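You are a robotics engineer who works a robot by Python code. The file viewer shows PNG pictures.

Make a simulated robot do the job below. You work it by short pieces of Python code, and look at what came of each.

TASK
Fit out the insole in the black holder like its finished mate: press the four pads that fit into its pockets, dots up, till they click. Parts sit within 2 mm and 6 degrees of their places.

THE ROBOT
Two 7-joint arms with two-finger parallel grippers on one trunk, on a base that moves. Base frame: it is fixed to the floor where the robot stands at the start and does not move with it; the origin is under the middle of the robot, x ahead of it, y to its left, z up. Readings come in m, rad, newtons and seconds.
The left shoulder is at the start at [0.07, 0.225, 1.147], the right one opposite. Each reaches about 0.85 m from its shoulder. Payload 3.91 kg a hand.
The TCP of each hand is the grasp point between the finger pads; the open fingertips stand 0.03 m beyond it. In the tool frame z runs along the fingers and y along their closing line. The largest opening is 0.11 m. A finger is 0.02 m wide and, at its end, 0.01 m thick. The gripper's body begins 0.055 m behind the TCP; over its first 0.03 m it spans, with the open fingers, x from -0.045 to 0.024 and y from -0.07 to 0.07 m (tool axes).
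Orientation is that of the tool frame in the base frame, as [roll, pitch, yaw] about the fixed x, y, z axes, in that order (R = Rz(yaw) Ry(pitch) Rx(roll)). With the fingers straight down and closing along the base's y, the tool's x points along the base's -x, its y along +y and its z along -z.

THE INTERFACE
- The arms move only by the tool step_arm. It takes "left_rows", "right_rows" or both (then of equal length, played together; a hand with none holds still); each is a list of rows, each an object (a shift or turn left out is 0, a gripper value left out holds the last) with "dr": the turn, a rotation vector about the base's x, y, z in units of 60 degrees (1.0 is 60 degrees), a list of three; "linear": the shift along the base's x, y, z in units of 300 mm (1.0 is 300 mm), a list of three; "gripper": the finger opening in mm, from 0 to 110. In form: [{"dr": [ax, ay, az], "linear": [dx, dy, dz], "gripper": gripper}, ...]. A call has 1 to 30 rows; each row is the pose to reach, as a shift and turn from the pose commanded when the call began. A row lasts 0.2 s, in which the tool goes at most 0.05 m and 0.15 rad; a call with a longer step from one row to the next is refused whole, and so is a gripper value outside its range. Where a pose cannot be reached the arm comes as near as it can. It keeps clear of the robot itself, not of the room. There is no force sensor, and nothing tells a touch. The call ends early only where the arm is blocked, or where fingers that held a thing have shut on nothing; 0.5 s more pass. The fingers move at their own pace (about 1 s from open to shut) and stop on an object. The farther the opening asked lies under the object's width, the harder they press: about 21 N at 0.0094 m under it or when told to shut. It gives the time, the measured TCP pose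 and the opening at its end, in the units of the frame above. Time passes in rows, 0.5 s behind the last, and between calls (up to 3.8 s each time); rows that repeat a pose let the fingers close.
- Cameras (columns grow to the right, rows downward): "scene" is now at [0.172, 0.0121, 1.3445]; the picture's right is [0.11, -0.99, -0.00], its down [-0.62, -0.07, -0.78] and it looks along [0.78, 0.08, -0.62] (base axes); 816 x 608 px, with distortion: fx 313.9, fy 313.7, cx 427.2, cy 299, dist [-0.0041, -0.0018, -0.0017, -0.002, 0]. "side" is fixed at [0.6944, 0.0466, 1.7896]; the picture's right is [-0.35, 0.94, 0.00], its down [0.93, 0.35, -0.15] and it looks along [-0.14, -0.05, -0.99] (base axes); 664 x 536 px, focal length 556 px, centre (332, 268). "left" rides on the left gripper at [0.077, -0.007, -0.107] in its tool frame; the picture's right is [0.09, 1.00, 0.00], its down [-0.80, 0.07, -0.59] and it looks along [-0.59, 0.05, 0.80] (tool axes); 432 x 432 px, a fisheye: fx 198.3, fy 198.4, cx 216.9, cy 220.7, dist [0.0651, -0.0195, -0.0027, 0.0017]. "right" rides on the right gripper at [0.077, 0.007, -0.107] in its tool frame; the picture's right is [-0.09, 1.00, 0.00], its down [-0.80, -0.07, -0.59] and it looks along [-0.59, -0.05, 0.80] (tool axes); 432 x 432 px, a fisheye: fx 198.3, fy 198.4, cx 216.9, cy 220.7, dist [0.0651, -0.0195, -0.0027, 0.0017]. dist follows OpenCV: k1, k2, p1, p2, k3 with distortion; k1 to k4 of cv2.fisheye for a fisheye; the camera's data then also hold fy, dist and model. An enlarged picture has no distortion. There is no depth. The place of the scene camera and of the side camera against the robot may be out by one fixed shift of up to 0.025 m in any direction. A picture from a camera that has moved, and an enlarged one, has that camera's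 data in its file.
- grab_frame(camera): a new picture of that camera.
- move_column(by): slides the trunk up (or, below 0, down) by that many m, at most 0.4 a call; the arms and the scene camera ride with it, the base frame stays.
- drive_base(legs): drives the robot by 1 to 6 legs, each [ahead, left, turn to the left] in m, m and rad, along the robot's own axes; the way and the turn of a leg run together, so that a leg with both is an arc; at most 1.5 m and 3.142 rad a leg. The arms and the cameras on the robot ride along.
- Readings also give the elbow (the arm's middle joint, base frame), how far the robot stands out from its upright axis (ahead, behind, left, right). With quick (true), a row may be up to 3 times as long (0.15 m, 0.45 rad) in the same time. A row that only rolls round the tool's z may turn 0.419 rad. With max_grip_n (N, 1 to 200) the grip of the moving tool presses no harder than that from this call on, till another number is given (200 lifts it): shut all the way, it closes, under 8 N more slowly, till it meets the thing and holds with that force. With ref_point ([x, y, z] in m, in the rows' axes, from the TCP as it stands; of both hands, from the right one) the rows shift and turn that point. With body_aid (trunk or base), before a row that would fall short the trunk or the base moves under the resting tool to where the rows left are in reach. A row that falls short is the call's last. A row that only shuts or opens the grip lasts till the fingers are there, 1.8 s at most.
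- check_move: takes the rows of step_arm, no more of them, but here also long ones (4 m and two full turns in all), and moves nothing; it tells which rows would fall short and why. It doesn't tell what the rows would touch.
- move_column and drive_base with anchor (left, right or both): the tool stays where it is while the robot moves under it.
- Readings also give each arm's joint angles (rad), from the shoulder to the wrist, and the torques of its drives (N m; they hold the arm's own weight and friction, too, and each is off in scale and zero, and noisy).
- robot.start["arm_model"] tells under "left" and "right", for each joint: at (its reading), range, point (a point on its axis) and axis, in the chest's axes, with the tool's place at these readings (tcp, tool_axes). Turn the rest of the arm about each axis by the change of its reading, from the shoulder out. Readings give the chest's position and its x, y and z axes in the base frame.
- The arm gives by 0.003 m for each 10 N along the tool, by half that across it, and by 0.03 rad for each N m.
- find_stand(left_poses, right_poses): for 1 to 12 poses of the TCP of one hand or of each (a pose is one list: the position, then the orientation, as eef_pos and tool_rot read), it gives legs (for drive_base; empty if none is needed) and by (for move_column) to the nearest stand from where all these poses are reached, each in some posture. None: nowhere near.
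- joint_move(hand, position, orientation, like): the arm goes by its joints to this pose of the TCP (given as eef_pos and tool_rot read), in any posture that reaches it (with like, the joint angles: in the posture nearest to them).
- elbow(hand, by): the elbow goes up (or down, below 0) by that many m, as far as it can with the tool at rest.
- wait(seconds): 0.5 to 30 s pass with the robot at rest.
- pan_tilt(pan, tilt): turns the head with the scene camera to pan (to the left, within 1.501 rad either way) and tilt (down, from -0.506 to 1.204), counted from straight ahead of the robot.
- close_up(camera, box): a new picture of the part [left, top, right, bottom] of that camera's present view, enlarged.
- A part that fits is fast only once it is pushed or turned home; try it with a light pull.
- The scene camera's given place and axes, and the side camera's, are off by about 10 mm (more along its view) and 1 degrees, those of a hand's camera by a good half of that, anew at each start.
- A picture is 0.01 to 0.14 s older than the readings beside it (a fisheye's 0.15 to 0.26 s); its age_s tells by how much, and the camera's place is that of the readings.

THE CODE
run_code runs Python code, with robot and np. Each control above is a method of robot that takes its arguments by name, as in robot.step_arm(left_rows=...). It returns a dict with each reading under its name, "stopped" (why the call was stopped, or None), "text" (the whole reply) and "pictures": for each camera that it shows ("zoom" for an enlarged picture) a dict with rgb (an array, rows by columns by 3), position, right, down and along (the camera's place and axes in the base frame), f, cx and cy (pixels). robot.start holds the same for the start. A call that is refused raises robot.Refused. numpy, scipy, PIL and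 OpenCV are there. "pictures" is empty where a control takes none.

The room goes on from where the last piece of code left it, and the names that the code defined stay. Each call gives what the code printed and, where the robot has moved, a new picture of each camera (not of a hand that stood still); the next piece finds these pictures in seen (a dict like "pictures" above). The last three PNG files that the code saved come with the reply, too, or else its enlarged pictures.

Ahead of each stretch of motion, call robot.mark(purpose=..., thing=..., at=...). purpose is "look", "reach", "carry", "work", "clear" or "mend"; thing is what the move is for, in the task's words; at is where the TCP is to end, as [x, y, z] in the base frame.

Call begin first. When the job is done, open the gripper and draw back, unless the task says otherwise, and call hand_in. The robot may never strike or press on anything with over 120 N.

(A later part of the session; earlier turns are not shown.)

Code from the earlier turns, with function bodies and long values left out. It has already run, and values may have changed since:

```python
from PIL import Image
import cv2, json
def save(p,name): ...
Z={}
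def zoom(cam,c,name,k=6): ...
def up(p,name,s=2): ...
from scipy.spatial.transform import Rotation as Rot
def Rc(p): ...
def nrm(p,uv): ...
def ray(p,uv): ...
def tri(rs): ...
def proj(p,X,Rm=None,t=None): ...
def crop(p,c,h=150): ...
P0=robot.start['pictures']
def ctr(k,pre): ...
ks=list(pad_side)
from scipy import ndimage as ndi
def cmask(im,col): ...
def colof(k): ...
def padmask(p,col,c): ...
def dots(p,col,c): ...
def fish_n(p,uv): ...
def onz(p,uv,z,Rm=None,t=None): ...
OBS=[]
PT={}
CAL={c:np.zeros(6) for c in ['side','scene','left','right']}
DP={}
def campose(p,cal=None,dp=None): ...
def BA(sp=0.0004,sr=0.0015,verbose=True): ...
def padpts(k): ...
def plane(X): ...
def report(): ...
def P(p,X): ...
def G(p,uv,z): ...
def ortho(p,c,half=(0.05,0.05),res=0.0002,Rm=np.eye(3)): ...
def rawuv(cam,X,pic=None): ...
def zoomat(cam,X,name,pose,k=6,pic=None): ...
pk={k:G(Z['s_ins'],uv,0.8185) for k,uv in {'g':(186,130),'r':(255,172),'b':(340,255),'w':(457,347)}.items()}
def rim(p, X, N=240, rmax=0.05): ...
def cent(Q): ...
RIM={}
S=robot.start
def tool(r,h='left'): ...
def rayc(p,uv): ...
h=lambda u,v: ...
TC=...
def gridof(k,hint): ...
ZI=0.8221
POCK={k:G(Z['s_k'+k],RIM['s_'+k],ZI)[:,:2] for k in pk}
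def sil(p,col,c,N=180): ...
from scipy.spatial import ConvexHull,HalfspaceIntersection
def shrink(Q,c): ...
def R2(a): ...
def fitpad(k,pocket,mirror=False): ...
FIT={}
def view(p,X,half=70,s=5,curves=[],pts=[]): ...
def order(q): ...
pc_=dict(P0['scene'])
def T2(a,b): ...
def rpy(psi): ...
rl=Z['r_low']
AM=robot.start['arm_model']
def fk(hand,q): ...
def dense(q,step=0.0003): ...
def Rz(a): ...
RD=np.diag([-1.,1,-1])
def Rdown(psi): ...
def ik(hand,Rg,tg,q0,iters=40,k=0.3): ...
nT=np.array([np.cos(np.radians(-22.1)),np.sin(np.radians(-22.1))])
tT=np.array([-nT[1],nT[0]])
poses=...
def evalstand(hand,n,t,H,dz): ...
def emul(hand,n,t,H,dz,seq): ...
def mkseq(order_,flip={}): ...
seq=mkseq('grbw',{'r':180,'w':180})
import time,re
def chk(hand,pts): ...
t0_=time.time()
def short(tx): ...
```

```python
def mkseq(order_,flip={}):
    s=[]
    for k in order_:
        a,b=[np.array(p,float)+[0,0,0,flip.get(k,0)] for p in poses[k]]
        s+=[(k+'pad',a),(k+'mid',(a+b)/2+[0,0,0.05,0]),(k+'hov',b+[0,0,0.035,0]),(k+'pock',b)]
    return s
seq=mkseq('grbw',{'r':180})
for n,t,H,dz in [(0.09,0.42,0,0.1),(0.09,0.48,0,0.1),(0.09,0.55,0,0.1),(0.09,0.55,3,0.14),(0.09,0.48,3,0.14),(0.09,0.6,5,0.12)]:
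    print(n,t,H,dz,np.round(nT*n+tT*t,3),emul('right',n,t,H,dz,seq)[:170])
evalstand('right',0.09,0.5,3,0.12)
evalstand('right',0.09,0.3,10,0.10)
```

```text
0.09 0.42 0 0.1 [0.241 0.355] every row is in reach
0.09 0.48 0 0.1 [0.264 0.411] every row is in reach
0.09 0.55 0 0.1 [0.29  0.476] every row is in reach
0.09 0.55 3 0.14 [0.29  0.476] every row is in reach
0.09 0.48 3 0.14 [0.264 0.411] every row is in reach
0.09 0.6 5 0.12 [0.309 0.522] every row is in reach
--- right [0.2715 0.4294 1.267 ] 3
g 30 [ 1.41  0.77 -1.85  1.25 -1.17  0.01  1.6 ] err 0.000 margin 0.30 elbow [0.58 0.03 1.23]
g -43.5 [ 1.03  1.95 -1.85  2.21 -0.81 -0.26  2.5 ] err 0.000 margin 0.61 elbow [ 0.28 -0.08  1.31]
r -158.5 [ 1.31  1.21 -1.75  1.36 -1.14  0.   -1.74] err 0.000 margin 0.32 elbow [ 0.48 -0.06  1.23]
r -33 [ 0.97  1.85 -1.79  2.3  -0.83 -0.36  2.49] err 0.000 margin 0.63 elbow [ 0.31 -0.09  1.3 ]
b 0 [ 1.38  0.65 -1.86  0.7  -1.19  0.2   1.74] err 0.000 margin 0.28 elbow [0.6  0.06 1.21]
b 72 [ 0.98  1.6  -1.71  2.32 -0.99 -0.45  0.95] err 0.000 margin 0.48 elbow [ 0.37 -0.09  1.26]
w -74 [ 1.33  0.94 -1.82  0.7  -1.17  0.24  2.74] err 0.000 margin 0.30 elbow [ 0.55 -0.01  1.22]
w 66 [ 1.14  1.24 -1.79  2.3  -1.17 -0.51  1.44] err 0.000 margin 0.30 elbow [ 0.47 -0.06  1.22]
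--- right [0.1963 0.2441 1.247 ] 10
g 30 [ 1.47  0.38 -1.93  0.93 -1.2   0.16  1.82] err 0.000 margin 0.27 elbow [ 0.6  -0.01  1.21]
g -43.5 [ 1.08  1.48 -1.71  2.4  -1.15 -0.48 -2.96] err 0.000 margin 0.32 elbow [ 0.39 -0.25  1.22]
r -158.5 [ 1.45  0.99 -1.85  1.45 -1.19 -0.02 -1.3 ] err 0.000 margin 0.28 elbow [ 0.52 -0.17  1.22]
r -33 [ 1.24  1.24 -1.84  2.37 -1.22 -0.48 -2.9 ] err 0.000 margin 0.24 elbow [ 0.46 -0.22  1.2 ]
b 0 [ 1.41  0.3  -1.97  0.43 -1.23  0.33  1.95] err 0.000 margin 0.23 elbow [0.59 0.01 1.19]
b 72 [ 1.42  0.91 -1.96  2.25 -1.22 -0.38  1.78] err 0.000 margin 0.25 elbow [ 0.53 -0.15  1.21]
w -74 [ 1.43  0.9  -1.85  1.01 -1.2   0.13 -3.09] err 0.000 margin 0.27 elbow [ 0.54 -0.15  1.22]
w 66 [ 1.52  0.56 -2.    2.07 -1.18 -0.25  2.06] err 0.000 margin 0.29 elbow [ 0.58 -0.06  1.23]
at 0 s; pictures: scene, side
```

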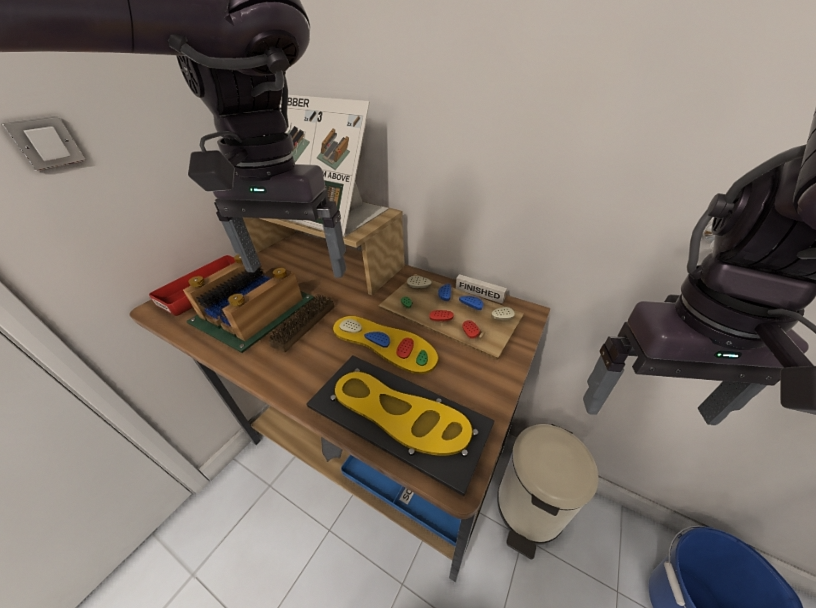

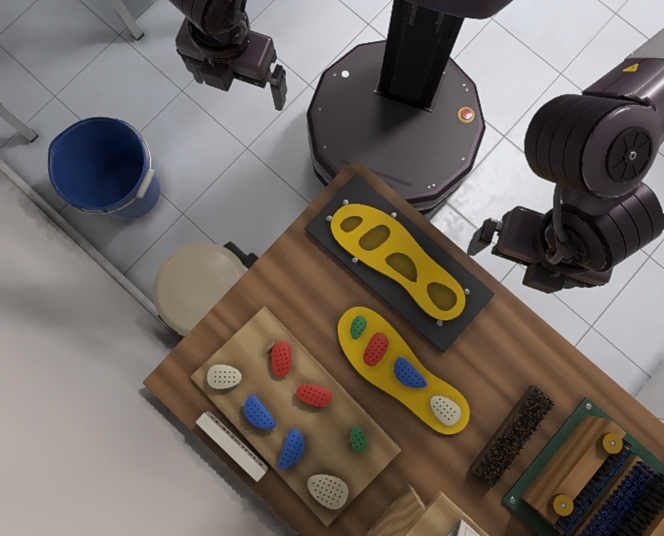

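```python
print('base front',T2((Z['l_ins'],h(497,192)),(rl,h(428,412))),T2((Z['l_ins'],h(461,94)),(rl,h(437,365))),T2((Z['l_ins'],h(591,119)),(rl,h(520,358))))
for z in (0.0,0.05,0.1): print(z,G(Z['l_ins'],[h(530,220),h(640,222),h(500,195),h(620,207)],z)[:,:2].ravel())
Rt,tt=tool(S,'right')
tips=[tt+Rt@np.array([0,s*0.058,0.026]) for s in(-1,1)]
for i,X in enumerate(tips):
    for cam,pre in [('side','s_'),('scene','c_'),('right','r0_')]: zoomat(cam,X,pre+'rtip%d'%i,cam+'0',pic=P0[cam],k=6)
for k,X in pk.items(): zoomat('right',X,'r0_k'+k,'right0',pic=P0['right'])
Image.fromarray(cv2.resize(np.hstack([Z['r0_rtip0']['rgb'],Z['r0_rtip1']['rgb']]),None,fx=2,fy=2,interpolation=cv2.INTER_CUBIC)).save('a.png')
Image.fromarray(np.hstack([Z['c_rtip1']['rgb'],Z['c_rtip0']['rgb']])).save('b.png')
Image.fromarray(np.hstack([Z['s_rtip0']['rgb'],Z['s_rtip1']['rgb']])).save('c.png')
p=Z['r0_rtip0'];print((p['position']-tt)@Rt,Rt.T@Rc(p))
```

```text
base front (array([ 0.257 , -0.0716,  0.1608]), np.float64(3.12)) (array([ 0.2142, -0.0696,  0.2593]), np.float64(2.83)) (array([0.2184, 0.0472, 0.2588]), np.float64(2.81))
0.0 [ 0.2469 -0.0773  0.2363  0.0575  0.2288 -0.1114  0.2257  0.0333]
0.05 [ 0.2546 -0.0651  0.2444  0.0643  0.2372 -0.0979  0.2342  0.041 ]
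0.1 [ 0.2623 -0.053   0.2526  0.071   0.2456 -0.0844  0.2428  0.0487]
[ 0.0758  0.0064 -0.1082] [[-0.0891 -0.7994 -0.5942]
 [ 0.996  -0.0715 -0.0532]
 [ 0.0001 -0.5965  0.8026]]
at 0 s; pictures: a.png, b.png, c.png
```

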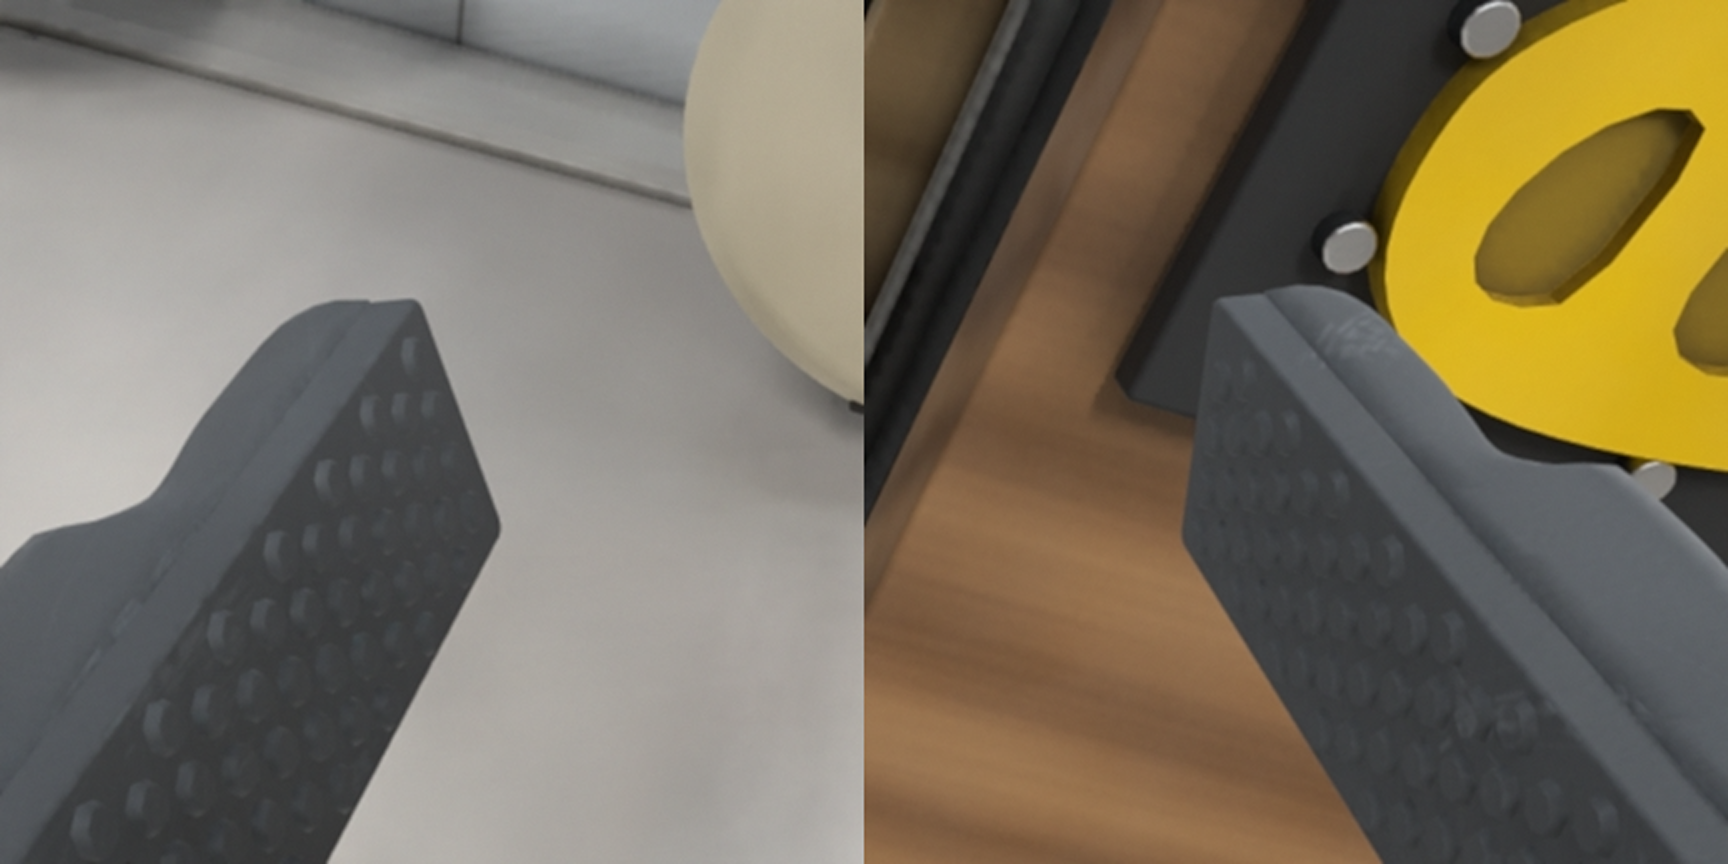

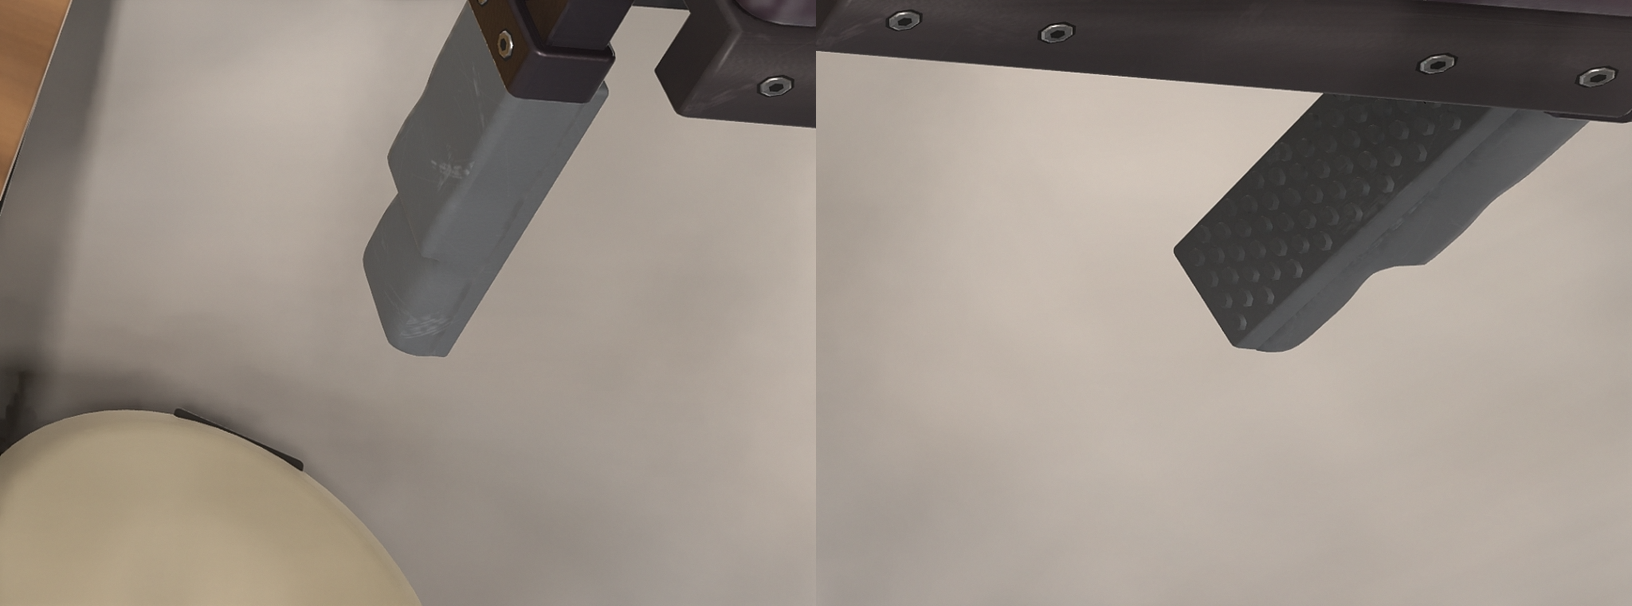

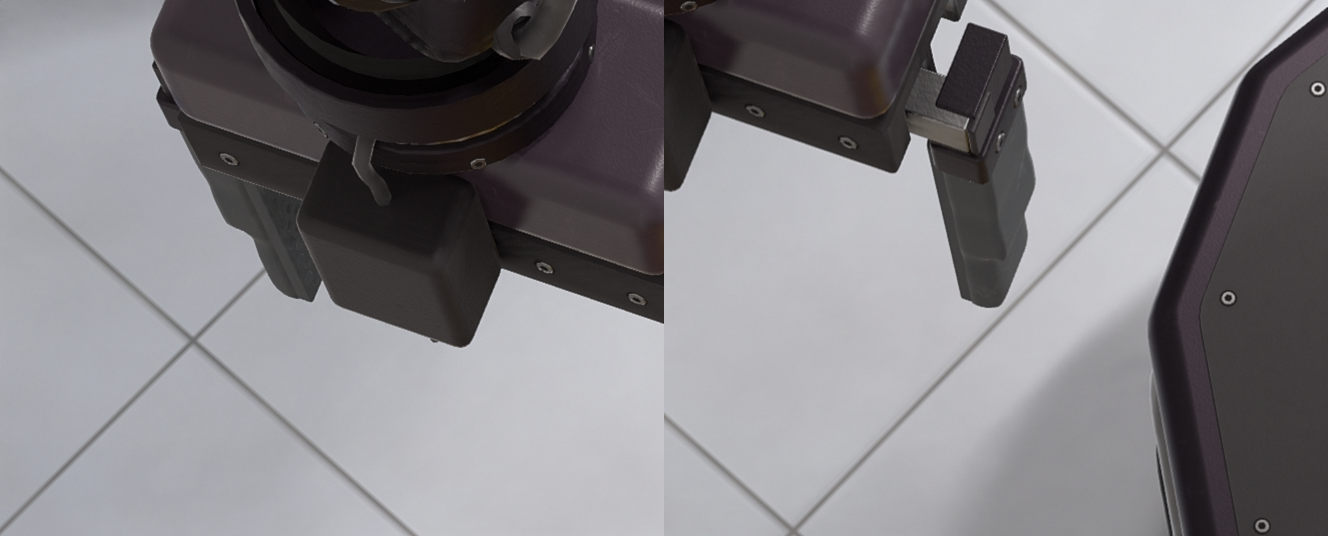

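```python
from scipy.spatial import cKDTree
def rv(v): return cv2.Rodrigues(np.asarray(v,float))[0]
def irv(M): return Rot.from_matrix(M).as_rotvec()
INS=-22.15
# pad frames: origin at the outline's centroid in the dots' plane; axes = base axes once the pad sits in its pocket
MODEL={};BODY={};LEVEL=set()
offs={'g':(-0.05,0.1),'rA':(-0.98,0.49),'bB':(-2.5,-2.25),'wS':(-0.06,-2.93)}
O2=[]  # (view, kind, name, local pts, uv, sigma)
for k in ks:
    if k=='wL': continue
    g,c0,Rm=gridof(k,0)
    if k in offs:
        a=np.round((np.degrees(FIT[k][2])+INS)/90)*90-INS;o=np.r_[offs[k],0]*1e-3
        g=(g-o)@Rz(a);c0=c0+Rm@o;Rm=Rm@Rz(a)
    MODEL[k]=g;BODY[k]=np.r_[c0,irv(Rm)]
    if k!='rA': LEVEL.add(k)
    for v in ['s_'+k,'c_'+k,'l0_'+k]:
        l=[(o[1][1],o[2]) for o in OBS if o[0]==v]
        if l: O2.append((v,'body',k,g[[a for a,b in l]],np.array([b for a,b in l]),0.25))
FP={('pin',i):PT[('pin',i)] for i in range(6)}
for o in OBS:
    if o[1][0]=='pin': O2.append((o[0],'pt',o[1],None,np.array([o[2]]),0.7))
for k in 'grbw':
    FP[('k',k)]=np.r_[cent(POCK[k])[0],ZI]
    RIM['r0_'+k]=rim(Z['r0_k'+k],FP[('k',k)])
    for pre in ['s_','c_','l0_','r0_']:
        p=Z[pre+'k'+k];O2.append((pre+'k'+k,'pt',('k',k),None,P(p,np.r_[cent(G(p,RIM[pre+k],ZI))[0],ZI])[None],0.2))
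READ={'left0':('left',S),'right0':('right',S)}
CAMP={'left0':Z['l0_tip0'],'right0':Z['r0_rtip0']}
def addtip(v,pose,sx,sy,uv,s=1.0): O2.append((v,'tip',pose,np.array([[sx,sy]]),np.array([uv],float),s))
for (sx,sy),l in TC.items():
    for v,uv in l: addtip(v,'left0',sx,sy,uv,1.5)
for v,sx,sy,uv in [('r0_rtip0',1,-1,h(415,298)),('r0_rtip0',-1,-1,h(502,529)),('r0_rtip1',1,1,h(351,297)),('r0_rtip1',-1,1,h(317,542)),('c_rtip1',1,1,(446,357)),('c_rtip0',1,-1,(418,347)),('c_rtip0',-1,-1,(356,249)),('s_rtip0',-1,-1,(312,302)),('s_rtip1',-1,1,(297,297))]: addtip(v,'right0',sx,sy,uv)
TIP=np.array([0.01,0.0,0.03])
def toolincam(hand):
    Rs=[];ts=[]
    for q,(hd,r) in READ.items():
        if hd==hand:
            Rt,tt=tool(r,hand);p=CAMP[q];R0=Rc(p);Rs.append(R0.T@Rt);ts.append(R0.T@(tt-p['position']))
    return Rot.from_matrix(np.array(Rs)).mean().as_matrix(),np.mean(ts,0)
def toolpose(q,dp=None,tic=None):
    dp=DP if dp is None else dp
    Ri,ti=toolincam(READ[q][0]) if tic is None else tic[READ[q][0]];p=CAMP[q];R0=Rc(p);d=dp.get(q,np.zeros(6));R1=R0@rv(d[3:])
    return R1@Ri,p['position']+R0@d[:3]+R1@ti
def campose(p,cal=None,dp=None):
    cal=CAL if cal is None else cal; dp=DP if dp is None else dp
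    R0=p.get('_R')
    if R0 is None: R0=p['_R']=Rc(p)
    d=dp.get(p['pose'],np.zeros(6));c=cal[p['cam']];R1=R0@rv(d[3:])
    return R1@rv(c[3:]), p['position']+R0@d[:3]+R1@c[:3]
PSIG={}
def BA(sp=0.0003,sr=0.001,verbose=1,show=''):
    keys=[('c',c) for c in CAL]+[('d',q) for q in sorted({Z[o[0]]['pose'] for o in O2}|set(READ)) if q!='side0']+[('b',b) for b in BODY]+[('p',q) for q in FP]+[('t',0)]
    src={'c':CAL,'d':DP,'b':BODY,'p':FP,'t':{0:TIP}}
    V={k:np.array(src[k[0]].get(k[1],np.zeros(6)),float) for k in keys};off={};n=0
    for k in keys: off[k]=n;n+=len(V[k])
    tic={hd:toolincam(hd) for hd in('left','right')}
    cal={k[1]:V[k] for k in keys if k[0]=='c'};dp={k[1]:V[k] for k in keys if k[0]=='d'}
    pri={'side':[.018]*3+[.015]*3,'scene':[.018]*3+[.015]*3,'left':[.004,.004,.006]+[.007]*3,'right':[.004,.004,.006]+[.007]*3}
    F=[]
    def mk(o):
        v,kind,nm,L,uv,s=o;p=Z[v];dep=[('c',p['cam'])]+([('d',p['pose'])] if p['pose']!='side0' else [])
        dep+={'body':[('b',nm)],'pt':[('p',nm)],'tip':[('t',0),('d',nm)]}[kind]
        def f():
            if kind=='body': b=V[('b',nm)];X=L@rv(b[3:]).T+b[:3]
            elif kind=='pt': X=V[('p',nm)][None]
            else:
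                Rt,tt=toolpose(nm,dp,tic);T=V[('t',0)];hd,r=READ[nm];X=np.c_[L[:,0]*T[0],L[:,1]*(r[hd+'_finger_gap']/2+T[1]),np.full(len(L),T[2])]@Rt.T+tt
            e=(proj(p,X,*campose(p,cal,dp))-0.5-uv)
            if kind=='body' and len(e)>3: m=e.mean(0);return np.r_[((e-m)/(0.4*s)).ravel(),m/(0.8*s)]
            return (e/s).ravel()
        return f,list(dict.fromkeys(dep)),o
    F=[mk(o) for o in O2]
    for k in keys:
        if k[0]=='c': F.append((lambda k=k:V[k]/pri[k[1]],[k],None))
        if k[0]=='d': F.append((lambda k=k:V[k]/PSIG.get(k[1],[sp]*3+[sr]*3),[k],None))
        if k[0]=='b' and k[1] in LEVEL: F.append((lambda k=k:rv(V[k][3:])[:2,2]/0.001,[k],None))
    F.append((lambda:(V[('t',0)]-[.01,0,.03])/[.001,.001,.0002],[('t',0)],None))
    for grp in ('pin','k'):
        dep=[k for k in keys if k[0]=='p' and k[1][0]==grp]
        F.append((lambda dep=dep:(lambda z:(z-z.mean())/0.00005)(np.array([V[k][2] for k in dep])),dep,None))
    for it in range(6):
        H=np.zeros((n,n));g=np.zeros(n)
        for f,dep,o in F:
            r=f();cols=[];idx=[]
            for k in dep:
                for j in range(len(V[k])):
                    V[k][j]+=1e-6;cols.append((f()-r)/1e-6);V[k][j]-=1e-6;idx.append(off[k]+j)
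            J=np.array(cols).T;w=1/(1+(r/3)**2) if (o is not None and it>=3) else np.ones(len(r))
            H[np.ix_(idx,idx)]+=J.T@(J*w[:,None]);g[idx]+=J.T@(w*r)
        dx=-np.linalg.solve(H+1e-3*np.eye(n),g)
        for k in keys: V[k]+=dx[off[k]:off[k]+len(V[k])]
    for k in keys:
        if k[0]=='t': TIP[:]=V[k]
        else: src[k[0]][k[1]]=V[k]
    sd=np.sqrt(np.diag(np.linalg.inv(H+1e-3*np.eye(n))))
    for f,dep,o in F:
        if o is not None:
            e=np.sqrt((f()**2).mean())
            if e>2 or verbose>1 or (show and show in o[0]): print(o[0],o[2],round(float(e),1),end=' | ')
    print()
    if verbose:
        for c in CAL: print(c,np.round(CAL[c]*1000,2),'sd',np.round(sd[off[('c',c)]:][:6]*1000,2))
        for q in DP:
            if verbose>1 or (show and show in q): print(q,np.round(DP[q]*1000,2))
        print('tip',TIP*1000)
BA(verbose=2)
def yawof(Rm): return np.degrees(np.arctan2(Rm[1,0]-Rm[0,1],Rm[0,0]+Rm[1,1]))
def showb(*l):
    for k in l: b=BODY[k];Rm=rv(b[3:]);print(k,b[:3],'yaw %.2f'%yawof(Rm),'normal',Rm[:,2])
showb('g','rA','bB','wS','fg');print({k:FP[('k',k)] for k in 'grbw'})
```

```text
s_wS wS 0.2 | c_wS wS 0.3 | s_rA rA 0.2 | c_rA rA 0.3 | s_rB rB 0.2 | c_rB rB 0.5 | s_bA bA 0.3 | c_bA bA 0.4 | s_bB bB 0.4 | c_bB bB 0.4 | s_g g 0.2 | c_g g 0.2 | l0_g g 0.3 | s_fg fg 0.3 | c_fg fg 0.3 | l0_fg fg 0.3 | s_fr fr 0.3 | c_fr fr 0.3 | l0_fr fr 0.3 | s_fb fb 0.3 | c_fb fb 0.3 | l0_fb fb 0.4 | s_fw fw 0.2 | c_fw fw 0.3 | l0_fw fw 0.4 | s_ins ('pin', 0) 0.3 | c_ins ('pin', 0) 0.3 | l_ins ('pin', 0) 0.4 | r_ins ('pin', 0) 0.3 | s_ins ('pin', 1) 0.4 | c_ins ('pin', 1) 0.0 | l_ins ('pin', 1) 0.3 | r_ins ('pin', 1) 0.2 | s_ins ('pin', 2) 0.6 | c_ins ('pin', 2) 0.6 | l_ins ('pin', 2) 0.5 | r_ins ('pin', 2) 0.5 | s_ins ('pin', 3) 0.9 | c_ins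 ('pin', 3) 0.6 | l_ins ('pin', 3) 0.2 | r_ins ('pin', 3) 0.9 | s_ins ('pin', 4) 0.7 | c_ins ('pin', 4) 0.6 | l_ins ('pin', 4) 0.1 | s_ins ('pin', 5) 0.2 | c_ins ('pin', 5) 0.1 | l_ins ('pin', 5) 0.2 | s_kg ('k', 'g') 0.4 | c_kg ('k', 'g') 0.4 | l0_kg ('k', 'g') 0.1 | r0_kg ('k', 'g') 0.1 | s_kr ('k', 'r') 0.0 | c_kr ('k', 'r') 0.2 | l0_kr ('k', 'r') 0.1 | r0_kr ('k', 'r') 0.2 | s_kb ('k', 'b') 0.5 | c_kb ('k', 'b') 0.2 | l0_kb ('k', 'b') 0.5 | r0_kb ('k', 'b') 0.3 | s_kw ('k', 'w') 0.5 | c_kw ('k', 'w') 0.3 | l0_kw ('k', 'w') 0.5 | r0_kw ('k', 'w') 0.6 | l0_tip0 left0 0.1 | c_tip0 left0 0.8 | l0_tip0 left0 0.9 | s_tip0 left0 1.2 | l0_tip1 left0 0.2 | c_tip1 left0 0.4 | l0_tip1 left0 0.3 | c_tip1 left0 5.3 | r0_rtip0 right0 0.4 | r0_rtip0 right0 0.4 | r0_rtip1 right0 0.3 | r0_rtip1 right0 0.4 | c_rtip1 right0 0.3 | c_rtip0 right0 0.4 | c_rtip0 right0 0.1 | s_rtip0 right0 0.4 | s_rtip1 right0 0.2 | 
side [ 2.82 14.4   3.37  6.39  3.49 11.3 ] sd [0.71 0.88 0.43 0.99 0.75 0.89]
scene [ -7.08 -11.01  14.54  -2.48  -1.37  -0.96] sd [0.52 0.5  0.45 1.19 1.29 1.18]
left [ 0.85 -4.16 -2.75 -1.34  1.49 -3.81] sd [0.3  0.3  0.34 1.26 1.26 1.16]
right [ 1.52  2.34  9.62  3.95 -3.69  9.63] sd [0.23 0.28 0.33 1.54 1.26 0.94]
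left0 [-0.01 -0.01  0.11 -0.    0.02 -0.74]
right0 [-0.01  0.   -0.12  0.15 -0.05  0.29]
scene0 [-0.   -0.    0.   -0.01 -0.01 -0.  ]
tip [ 9.7572  0.9437 29.9905]
g [0.8198 0.1439 0.8241] yaw 73.69 normal [-0.0002  0.0001  1.    ]
rA [ 0.7388 -0.0238  0.8217] yaw -125.16 normal [0.0806 0.1656 0.9829]
bB [0.8721 0.0448 0.826 ] yaw -72.04 normal [-0.0002  0.      1.    ]
wS [ 0.8003 -0.1065  0.8241] yaw -139.89 normal [ 0.     -0.0001  1.    ]
fg [0.6423 0.081  0.8134] yaw -20.99 normal [0.0001 0.     1.    ]
{'g': array([0.4747, 0.0077, 0.8204]), 'r': array([0.4847, 0.056 , 0.8204]), 'b': array([0.515 , 0.1189, 0.8204]), 'w': array([0.5428, 0.2001, 0.8204])}
at 0 s; pictures: none, as the robot has not moved
```

```python
O2=[o for o in O2 if not(o[0]=='c_tip1' and o[3][0,0]==-1)]
ZI0=np.mean([FP[('k',k)][2] for k in 'grbw'])
POCK={k:G(Z['s_k'+k],RIM['s_'+k],ZI0)[:,:2] for k in pk}
PSH={k:POCK[k]-cent(POCK[k])[0] for k in pk};PK0={k:FP[('k',k)].copy() for k in pk}
OUT={k:dense(shrink(PSH[k],0.00045)) for k in 'grbw'}
robot.mark(purpose='reach',thing='green pad',at=[0.82,0.144,0.85])
r=robot.move_column(by=0.10);print(r['stopped'])
r=robot.drive_base(legs=[[0.27,0.393,0.052]]);print(r['text'])
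r=robot.pan_tilt(pan=-0.85,tilt=0.95);print(r['text'])
```

```text
None
time: 5.2
left_eef_pos: [0.7701, 0.6662, 1.2379]
left_tool_rot: [3.141, -0.004, -3.093]
left_finger_gap: 0.11
left_joint angles: [2.578, 0.391, -2.429, 1.403, -1.466, 0.93, 2.217]
left_joint torques: [13.25, -5.23, 5.35, -5.21, -0.07, -0.09, 0.19]
left_elbow: [0.4745, 0.7462, 1.4768]
right_eef_pos: [0.6685, 0.2334, 1.1703]
right_tool_rot: [-3.14, -0.005, -3.092]
right_finger_gap: 0.1096
right_joint angles: [2.555, 0.764, -2.084, 2.068, -1.463, 0.691, 2.728]
right_joint torques: [12.12, -2.08, 7.57, -5.4, -0.18, 0.1, 0.07]
right_elbow: [0.4847, -0.0031, 1.4332]
trunk travel left (down, up): [-0.741, 0.199]
robot x, y, heading: [0.2609, 0.4049, 0.05]
stands out: [0.576, 0.265, 0.408, 0.495]
chest position: [0.2633, 0.4088, 1.2456]
chest axes: [[0.9988, 0.0496, -0.0045], [-0.0496, 0.9988, -0.0004], [0.0044, 0.0007, 1.0]]
head pan, tilt: [0.106, 0.67]
time: 6.8
left_eef_pos: [0.7688, 0.6653, 1.2395]
left_tool_rot: [3.141, -0.002, -3.093]
left_finger_gap: 0.11
left_joint angles: [2.578, 0.393, -2.428, 1.405, -1.466, 0.93, 2.218]
left_joint torques: [11.89, -5.33, 4.84, -5.18, 0.01, -0.14, 0.15]
left_elbow: [0.4745, 0.7462, 1.4768]
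right_eef_pos: [0.667, 0.233, 1.1707]
right_tool_rot: [-3.142, -0.003, -3.092]
right_finger_gap: 0.1096
right_joint angles: [2.555, 0.766, -2.084, 2.068, -1.463, 0.691, 2.73]
right_joint torques: [11.43, -2.6, 7.12, -5.7, -0.13, -0.01, 0.0]
right_elbow: [0.4847, -0.0031, 1.4332]
trunk travel left (down, up): [-0.741, 0.199]
robot x, y, heading: [0.2609, 0.405, 0.05]
stands out: [0.575, 0.265, 0.407, 0.496]
chest position: [0.2643, 0.4062, 1.2458]
chest axes: [[0.9988, 0.0495, -0.0038], [-0.0495, 0.9988, 0.0002], [0.0038, 0.0, 1.0]]
head pan, tilt: [-0.85, 0.951]
at 7 s; pictures: scene, right, left, side
```

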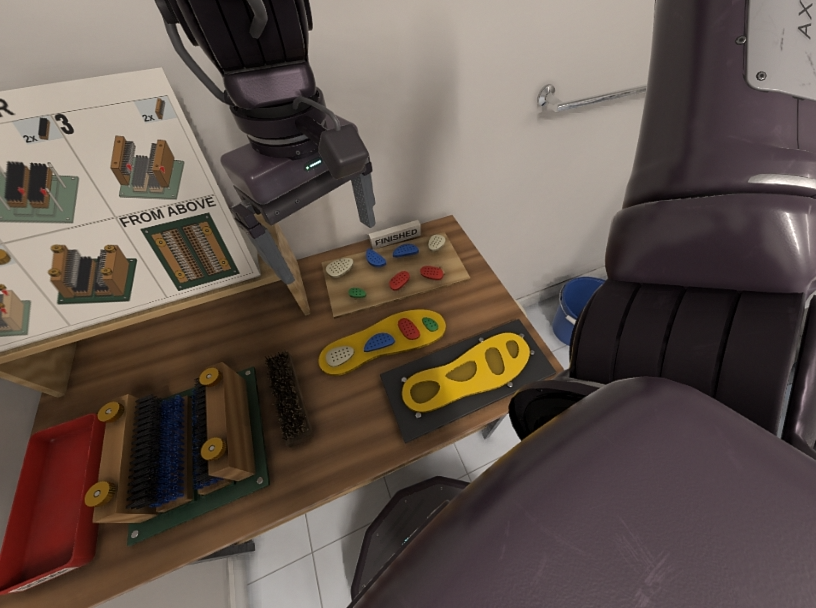

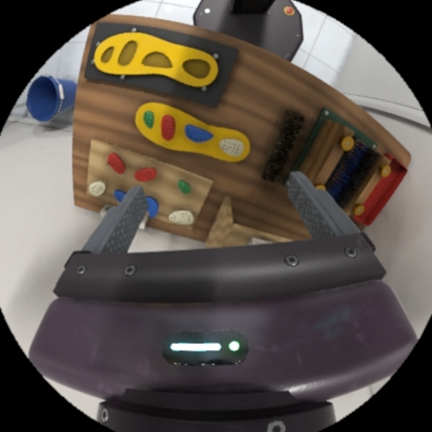

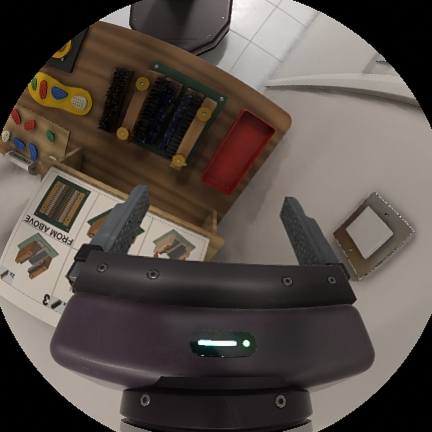

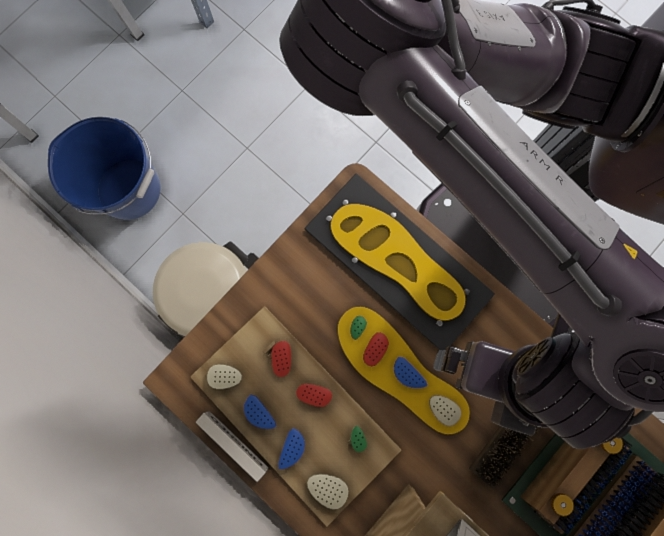

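```python
def onplane(p,uv,Rm,c):
    Rk,t=campose(p);n=nrm(p,np.asarray(uv,float)+0.5);d=np.c_[n,np.ones(len(n))]@Rk.T;nn=Rm[:,2]
    return (t+d*(((c-t)@nn)/(d@nn))[:,None]-c)@Rm
def finddots(p,b,g,maxshift=0.012,rots=(0,)):
    Rm=rv(b[3:]);c=b[:3];c0=P(p,c);J=np.stack([P(p,c+Rm[:,i]*0.001)-c0 for i in(0,1)],1)
    sv=np.linalg.svd(J)[1];area=np.pi*1.6**2*sv[0]*sv[1];rad=1.6*sv[0]
    im=p['rgb'].astype(np.float32);uv0=np.clip(np.round(P(p,(g+[.004,0,0])@Rm.T+c)).astype(int),0,[im.shape[1]-1,im.shape[0]-1])
    V=cv2.GaussianBlur(im.max(2),(0,0),0.7);kk=int(rad*1.5+2)*2+1
    bg=cv2.morphologyEx(V,cv2.MORPH_CLOSE,cv2.getStructuringElement(cv2.MORPH_ELLIPSE,(kk,kk)))
    Tn=(bg-V)/np.maximum(bg,20);L,n=ndi.label(Tn>0.25);cand=[]
    for i,sl in enumerate(ndi.find_objects(L),1):
        y0,y1,x0,x1=sl[0].start-5,sl[0].stop+5,sl[1].start-5,sl[1].stop+5
        if y0<0 or x0<0 or y1>V.shape[0] or x1>V.shape[1]: continue
        m=L[y0:y1,x0:x1]==i
        if not 0.5*area<m.sum()<1.8*area+15: continue
        d1=ndi.binary_dilation(m,iterations=2);ring=ndi.binary_dilation(d1,iterations=1)&~d1;v=V[y0:y1,x0:x1]
        hi=np.median(v[ring]);lo=np.percentile(v[m],15)
        if np.percentile(v[ring],4)<lo+0.6*(hi-lo): continue
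        w=np.clip(((hi-v)/(hi-lo)-0.25)/0.5,0,1)*d1;yy,xx=np.mgrid[y0:y1,x0:x1];cand.append([(w*xx).sum()/w.sum(),(w*yy).sum()/w.sum()])
    if len(cand)<3: return None
    cand=np.array(cand);Q=onplane(p,cand,Rm,c)[:,:2];keep=np.linalg.norm(Q,axis=1)<0.032+maxshift;Q=Q[keep];cand=cand[keep]
    if len(Q)<3: return None
    tr=cKDTree(Q);best=(-1e9,None)
    for a in rots:
        g2=g[:,:2]@R2(np.radians(a)).T
        for sft in (Q[:,None]-g2[None]).reshape(-1,2):
            if np.linalg.norm(sft)>maxshift: continue
            d,j=tr.query(g2+sft);sc=np.clip(1-(d/0.002)**2,0,1).sum()-np.linalg.norm(sft)*50
            if sc>best[0]: best=(sc,np.nonzero(d<0.002)[0],j[d<0.002],sft)
    if best[1] is None or len(best[1])<4: return None
    return best[1],cand[best[2]],best[3]
def obsbody(cam,pose,name,pic,k=6,maxshift=0.012,rots=(0,),s=0.25):
    v=pose+'_'+name;b=BODY[name];g=MODEL[name.split('@')[0]]
    try: p=zoomat(cam,b[:3],v,pose,k,pic)
    except robot.Refused as e: print(v,'refused');return
    o=finddots(p,b,g,maxshift,rots)
    O2[:]=[x for x in O2 if not(x[0]==v and x[1]=='body')]
    if o is None: print(v,'none',end=' | ');return
    print(v,'%d/%d'%(len(o[0]),len(g)),np.round(o[2]*1000,1),end=' | ');O2.append((v,'body',name,g[o[0]],o[1],s))
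def rimfit(p,k,search=0.003):
    X=FP[('k',k)];Hh=ConvexHull(PSH[k]);q=dense(PSH[k][Hh.vertices],0.0007);E=Hh.equations
    tg=np.roll(q,-2,0)-np.roll(q,2,0);nn=np.c_[tg[:,1],-tg[:,0]];nn/=np.linalg.norm(nn,axis=1)[:,None]
    im=p['rgb'].astype(float);sh=np.zeros(2)
    for sr in (search,0.0016):
        s=np.arange(-sr,sr,0.00005);W=q[:,None]+sh+X[:2]+s[None,:,None]*nn[:,None];uv=P(p,np.concatenate([W,np.full(W.shape[:2]+(1,),X[2])],2))
        C=np.stack([ndi.map_coordinates(im[...,i],[uv[...,1],uv[...,0]],order=1,cval=0) for i in range(3)],-1);V=C[...,:2].mean(-1)
        ok=[];d=[]
        for i in range(len(q)):
            gr=ndi.gaussian_filter1d(V[i],3,order=1);j=gr.argmax()
            if j<15 or j>len(s)-17: continue
            a=C[i,j-15:j-8].mean(0);b=C[i,j+10:j+16].mean(0)
            if b[2]>0.42*b[0] or b[1]<0.65*b[0] or b[1]>0.92*b[0] or a[2]>0.5*a[0] or a[1]<0.65*a[0] or a[1]>0.95*a[0] or b[0]<1.25*a[0]: continue
            th=(a[:2].mean()+b[:2].mean())/2;jj=j-10+np.argmax(V[i,j-10:j+10]>th)
            if V[i,jj]<=V[i,jj-1]: continue
            ok.append(i);d.append(s[jj-1]+0.00005*(th-V[i,jj-1])/(V[i,jj]-V[i,jj-1]))
        if len(ok)<25: return None
        A=np.c_[nn[ok],np.ones(len(ok))];d=np.array(d);w=np.ones(len(d))
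        for it in range(8):
            x=np.linalg.solve(A.T@(A*w[:,None])+np.diag([1e-6,1e-6,5]),A.T@(w*d));w=1/(1+((A@x-d)/0.0001)**2)
        sh+=x[:2]
    return sh,x[2],w.sum()/len(q),np.sqrt(np.linalg.eigvalsh(np.linalg.inv(A.T@(A*w[:,None])+np.diag([1e-6,1e-6,5]))[:2,:2]).max())
def obspocket(cam,pose,k,pic,zk=6,search=0.003):
    v=pose+'_k'+k;X=FP[('k',k)]
    try: p=zoomat(cam,X,v,pose,zk,pic)
    except robot.Refused as e: print(v,'refused');return
    o=rimfit(p,k,search);O2[:]=[x for x in O2 if x[0]!=v]
    if o is None or o[2]<0.3 or o[3]>0.45: print(v,'none',None if o is None else np.round(o[2:],2),end=' | ');return
    print(v,np.round(o[0]*1000,2),'bias %.2f frac %.2f'%(o[1]*1000,o[2]),end=' | ')
    O2.append((v,'pt',('k',k),None,P(p,X+np.r_[o[0],0])[None],0.25*max(1,o[3]/0.13)))
NP=0
def newpose(r):
    global NP,PIC
    NP+=1;PIC={c:robot.grab_frame(camera=c)['pictures'][c] for c in ('scene','right')};PIC['side']=P0['side']
    q='right%d'%NP;READ[q]=('right',r);CAMP[q]=dict(PIC['right'],cam='right',pose=q)
    Rt,tt=tool(r,'right');print(q,'cam in tool',np.round((CAMP[q]['position']-tt)@Rt*1000,1),np.round(irv(Rt.T@Rc(CAMP[q])@toolincam('right')[0])*1000,1))
    return q,'scene%d'%NP
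qr,qs=newpose(r)
for k in ['g','rA','rB','wS','bB','bA','fg','fr','fb','fw']:
    obsbody('scene',qs,k,PIC['scene'],maxshift=0.025);obsbody('right',qr,k,PIC['right'])
print()
for k in 'grbw': obspocket('right',qr,k,PIC['right'],search=0.005)
save(Z[qr+'_g'],'a.png');save(Z[qs+'_g'],'b.png')
```

```text
right1 cam in tool [  76.9    6.2 -106.9] [-0.3  0.9 -0.2]
scene1_g 7/7 [-9.1  0.7] | right1_g 7/7 [-0.   1.4] | scene1_rA 15/15 [7.7 0.8] | right1_rA 15/15 [ 0.2 -1.5] | scene1_rB 15/15 [-2.2 -8.3] | right1_rB 15/15 [-1.4  0.4] | scene1_wS 15/15 [7.2 3.4] | right1_wS 15/15 [ 0.4 -1.7] | scene1_bB 17/17 [ 6.7 -5.8] | right1_bB 15/17 [-1.  -1.5] | scene1_bA 17/17 [ 0.3 -8.3] | right1_bA 8/17 [-1.8 -0. ] | scene1_fg 7/7 [ 0.8 -8.4] | right1_fg 7/7 [-1. -0.] | scene1_fr 15/15 [ 0.6 -8.7] | right1_fr 15/15 [-1.1  0. ] | scene1_fb 17/17 [ 0.7 -9. ] | right1_fb 17/17 [-1.1 -0.2] | scene1_fw 15/15 [ 0.9 -9.4] | right1_fw 15/15 [-1.1 -0.5] | 
right1_kg [-0.52  0.67] bias -0.18 frac 0.52 | right1_kr [-0.44  0.61] bias -0.19 frac 0.45 | right1_kb [-0.6   0.36] bias -0.15 frac 0.80 | right1_kw [-0.79  0.1 ] bias -0.16 frac 0.85 |
at 7 s; pictures: a.png, b.png
```

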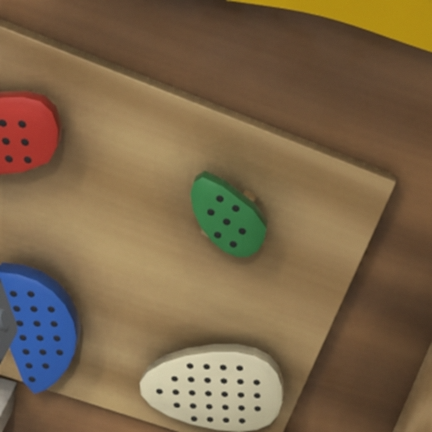

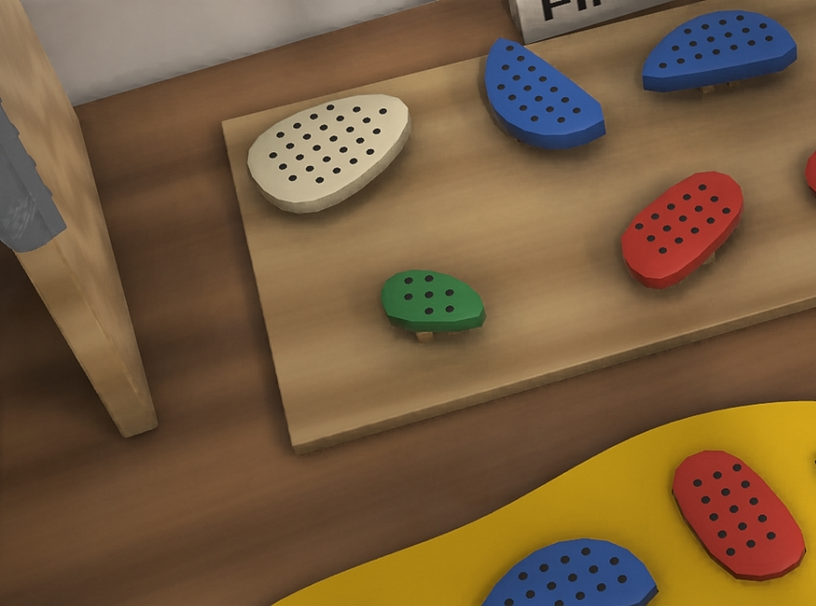

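```python
PSIG['scene0']=[0.02]*3+[0.003]*3;PSIG['right0']=PSIG['left0']=[0.001]*3+[0.002]*3
BA(show='1')
for k in 'grbw': obspocket('scene',qs,k,PIC['scene'])
BA(verbose=0)
showb('g','rA','bB','wS','fg');print({k:FP[('k',k)] for k in 'grbw'});print({q:np.round(DP[q]*1000,2) for q in DP})
p1=dict(PIC['scene'],cam='scene',pose=qs)
print('poster top right',T2((p1,(162,67)),(pc_,(369,100))),'bottom right',T2((p1,(261,275)),(pc_,(343,235))))
print('shelf foot',T2((Z[qs+'_g'],(157,428)),(Z['c_tip0'],(612,461))))
```

```text
l0_tip1 left0 0.1 | c_tip1 left0 0.5 | l0_tip1 left0 0.3 | r0_rtip1 right0 0.3 | r0_rtip1 right0 0.3 | c_rtip1 right0 0.2 | s_rtip1 right0 0.2 | scene1_g g 0.3 | right1_g g 0.5 | scene1_rA rA 0.3 | right1_rA rA 0.3 | scene1_rB rB 0.2 | right1_rB rB 0.3 | scene1_wS wS 0.3 | right1_wS wS 0.2 | scene1_bB bB 0.3 | right1_bB bB 0.3 | scene1_bA bA 0.4 | right1_bA bA 2.7 | scene1_fg fg 0.4 | right1_fg fg 0.3 | scene1_fr fr 0.3 | right1_fr fr 0.3 | scene1_fb fb 0.3 | right1_fb fb 0.2 | scene1_fw fw 0.3 | right1_fw fw 0.4 | right1_kg ('k', 'g') 0.3 | right1_kr ('k', 'r') 0.4 | right1_kb ('k', 'b') 0.5 | right1_kw ('k', 'w') 0.4 | 
side [ 2.95 14.48  3.66  6.23  3.29 11.35] sd [0.72 0.91 0.48 0.95 0.74 1.12]
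scene [-14.83  -7.71   8.86  -2.29  -1.07  -1.79] sd [0.69 0.61 0.54 1.13 1.29 1.33]
left [ 0.89 -4.18 -2.65 -1.14  1.29 -2.98] sd [0.4  0.39 0.37 2.   2.   1.66]
right [ 1.62  3.15  9.4   2.92 -3.85  9.43] sd [0.2  0.23 0.32 1.17 1.12 0.89]
right1 [-0.01  0.06 -0.07 -0.13  0.05  0.07]
scene1 [-0.01 -0.    0.    0.01  0.01 -0.07]
tip [ 9.772   0.935  29.9916]
scene1_kg [-0.04  0.05] bias 0.02 frac 0.82 | scene1_kr [-0.01  0.04] bias 0.01 frac 0.84 | scene1_kb [0.09 0.06] bias -0.01 frac 0.86 | scene1_kw [-0.02 -0.07] bias 0.00 frac 0.91 | right1_bA bA 2.7 | 
g [0.82   0.144  0.8238] yaw 73.71 normal [-0.0002  0.0001  1.    ]
rA [ 0.739  -0.0238  0.8214] yaw -125.17 normal [0.0815 0.1658 0.9828]
bB [0.8723 0.0448 0.8258] yaw -72.04 normal [-0.0002 -0.      1.    ]
wS [ 0.8005 -0.1065  0.8239] yaw -139.89 normal [-0. -0.  1.]
fg [0.6425 0.081  0.8131] yaw -20.98 normal [0.0001 0.0001 1.    ]
{'g': array([0.4749, 0.0078, 0.8201]), 'r': array([0.4849, 0.056 , 0.8201]), 'b': array([0.5152, 0.1189, 0.8201]), 'w': array([0.543 , 0.2001, 0.8201])}
{'left0': array([ 0.02, -0.02,  0.4 , -0.16,  0.1 , -1.7 ]), 'right0': array([ 0.06, -0.78,  0.29,  1.07, -0.27,  0.31]), 'scene0': array([ 7.65, -3.12,  6.04, -0.11, -0.17,  0.63]), 'right1': array([-0.02,  0.06, -0.07, -0.13,  0.05,  0.06]), 'scene1': array([-0.01, -0.  ,  0.  ,  0.  ,  0.01, -0.08])}
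poster top right (array([0.9878, 0.2361, 1.2501]), np.float64(0.97)) bottom right (array([0.8449, 0.2935, 0.9916]), np.float64(0.0))
shelf foot (array([0.8622, 0.2493, 0.7999]), np.float64(0.83))
at 7 s; pictures: 176_zoom.png, 177_zoom.png, 178_zoom.png
```

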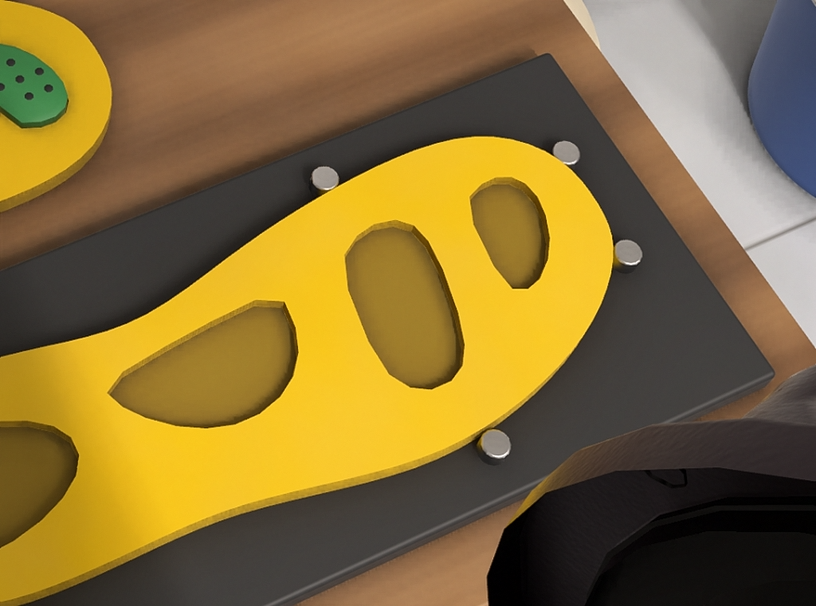

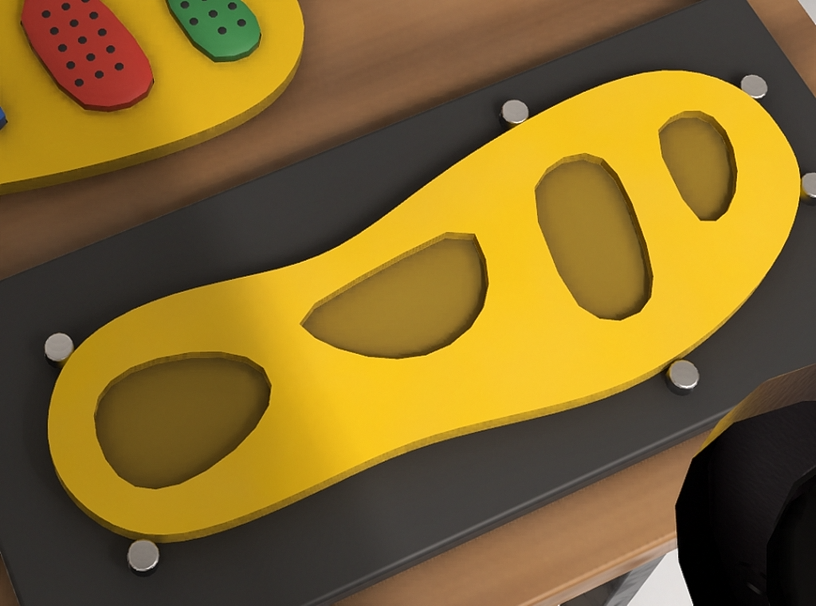

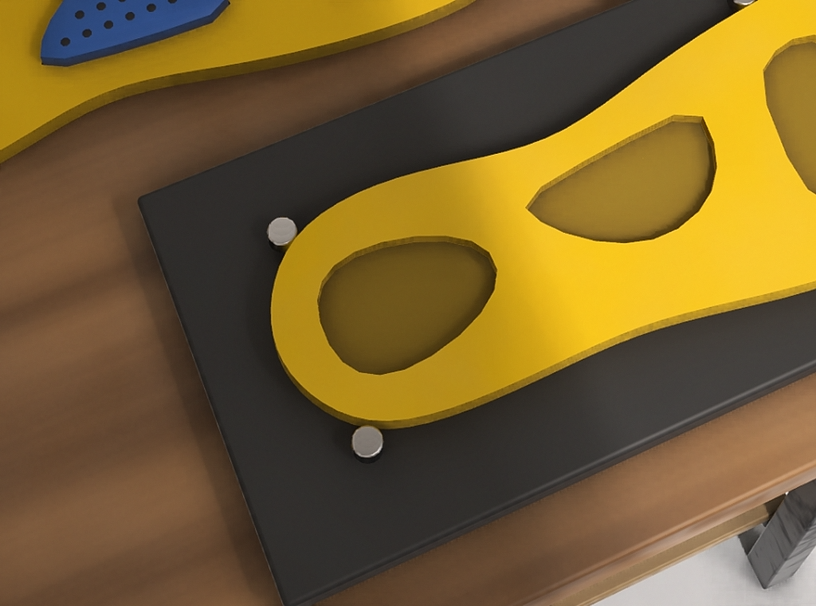

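```python
O2=[o for o in O2 if o[0]!='right1_bA']
t=[]
for k,v in [('b','c_kb'),('r',qs+'_kr')]:
    X=FP[('k',k)];q=PSH[k]+X[:2]
    t.append(view(Z[v],X,100,4,[(np.c_[q,np.full(len(q),X[2]-d)],col) for d,col in [(0.005,(0,255,255))]]))
Image.fromarray(np.hstack(t)).save('a.png')
t=[]
for k,v in [('r','c_fr'),('b','c_fb')]:
    b=BODY['f'+k];x=FIT['f'+k];q=order(PSH[k]*[1,-1])@R2(np.radians(157.85)).T+x[:2]*1e-3
    t.append(view(Z[v],b[:3],100,4,[(np.c_[q,np.full(len(q),-d)]@rv(b[3:]).T+b[:3],col) for d,col in [(0.0041,(0,255,255))]]))
Image.fromarray(np.hstack(t)).save('b.png')
```

```text
at 7 s; pictures: a.png, b.png
```

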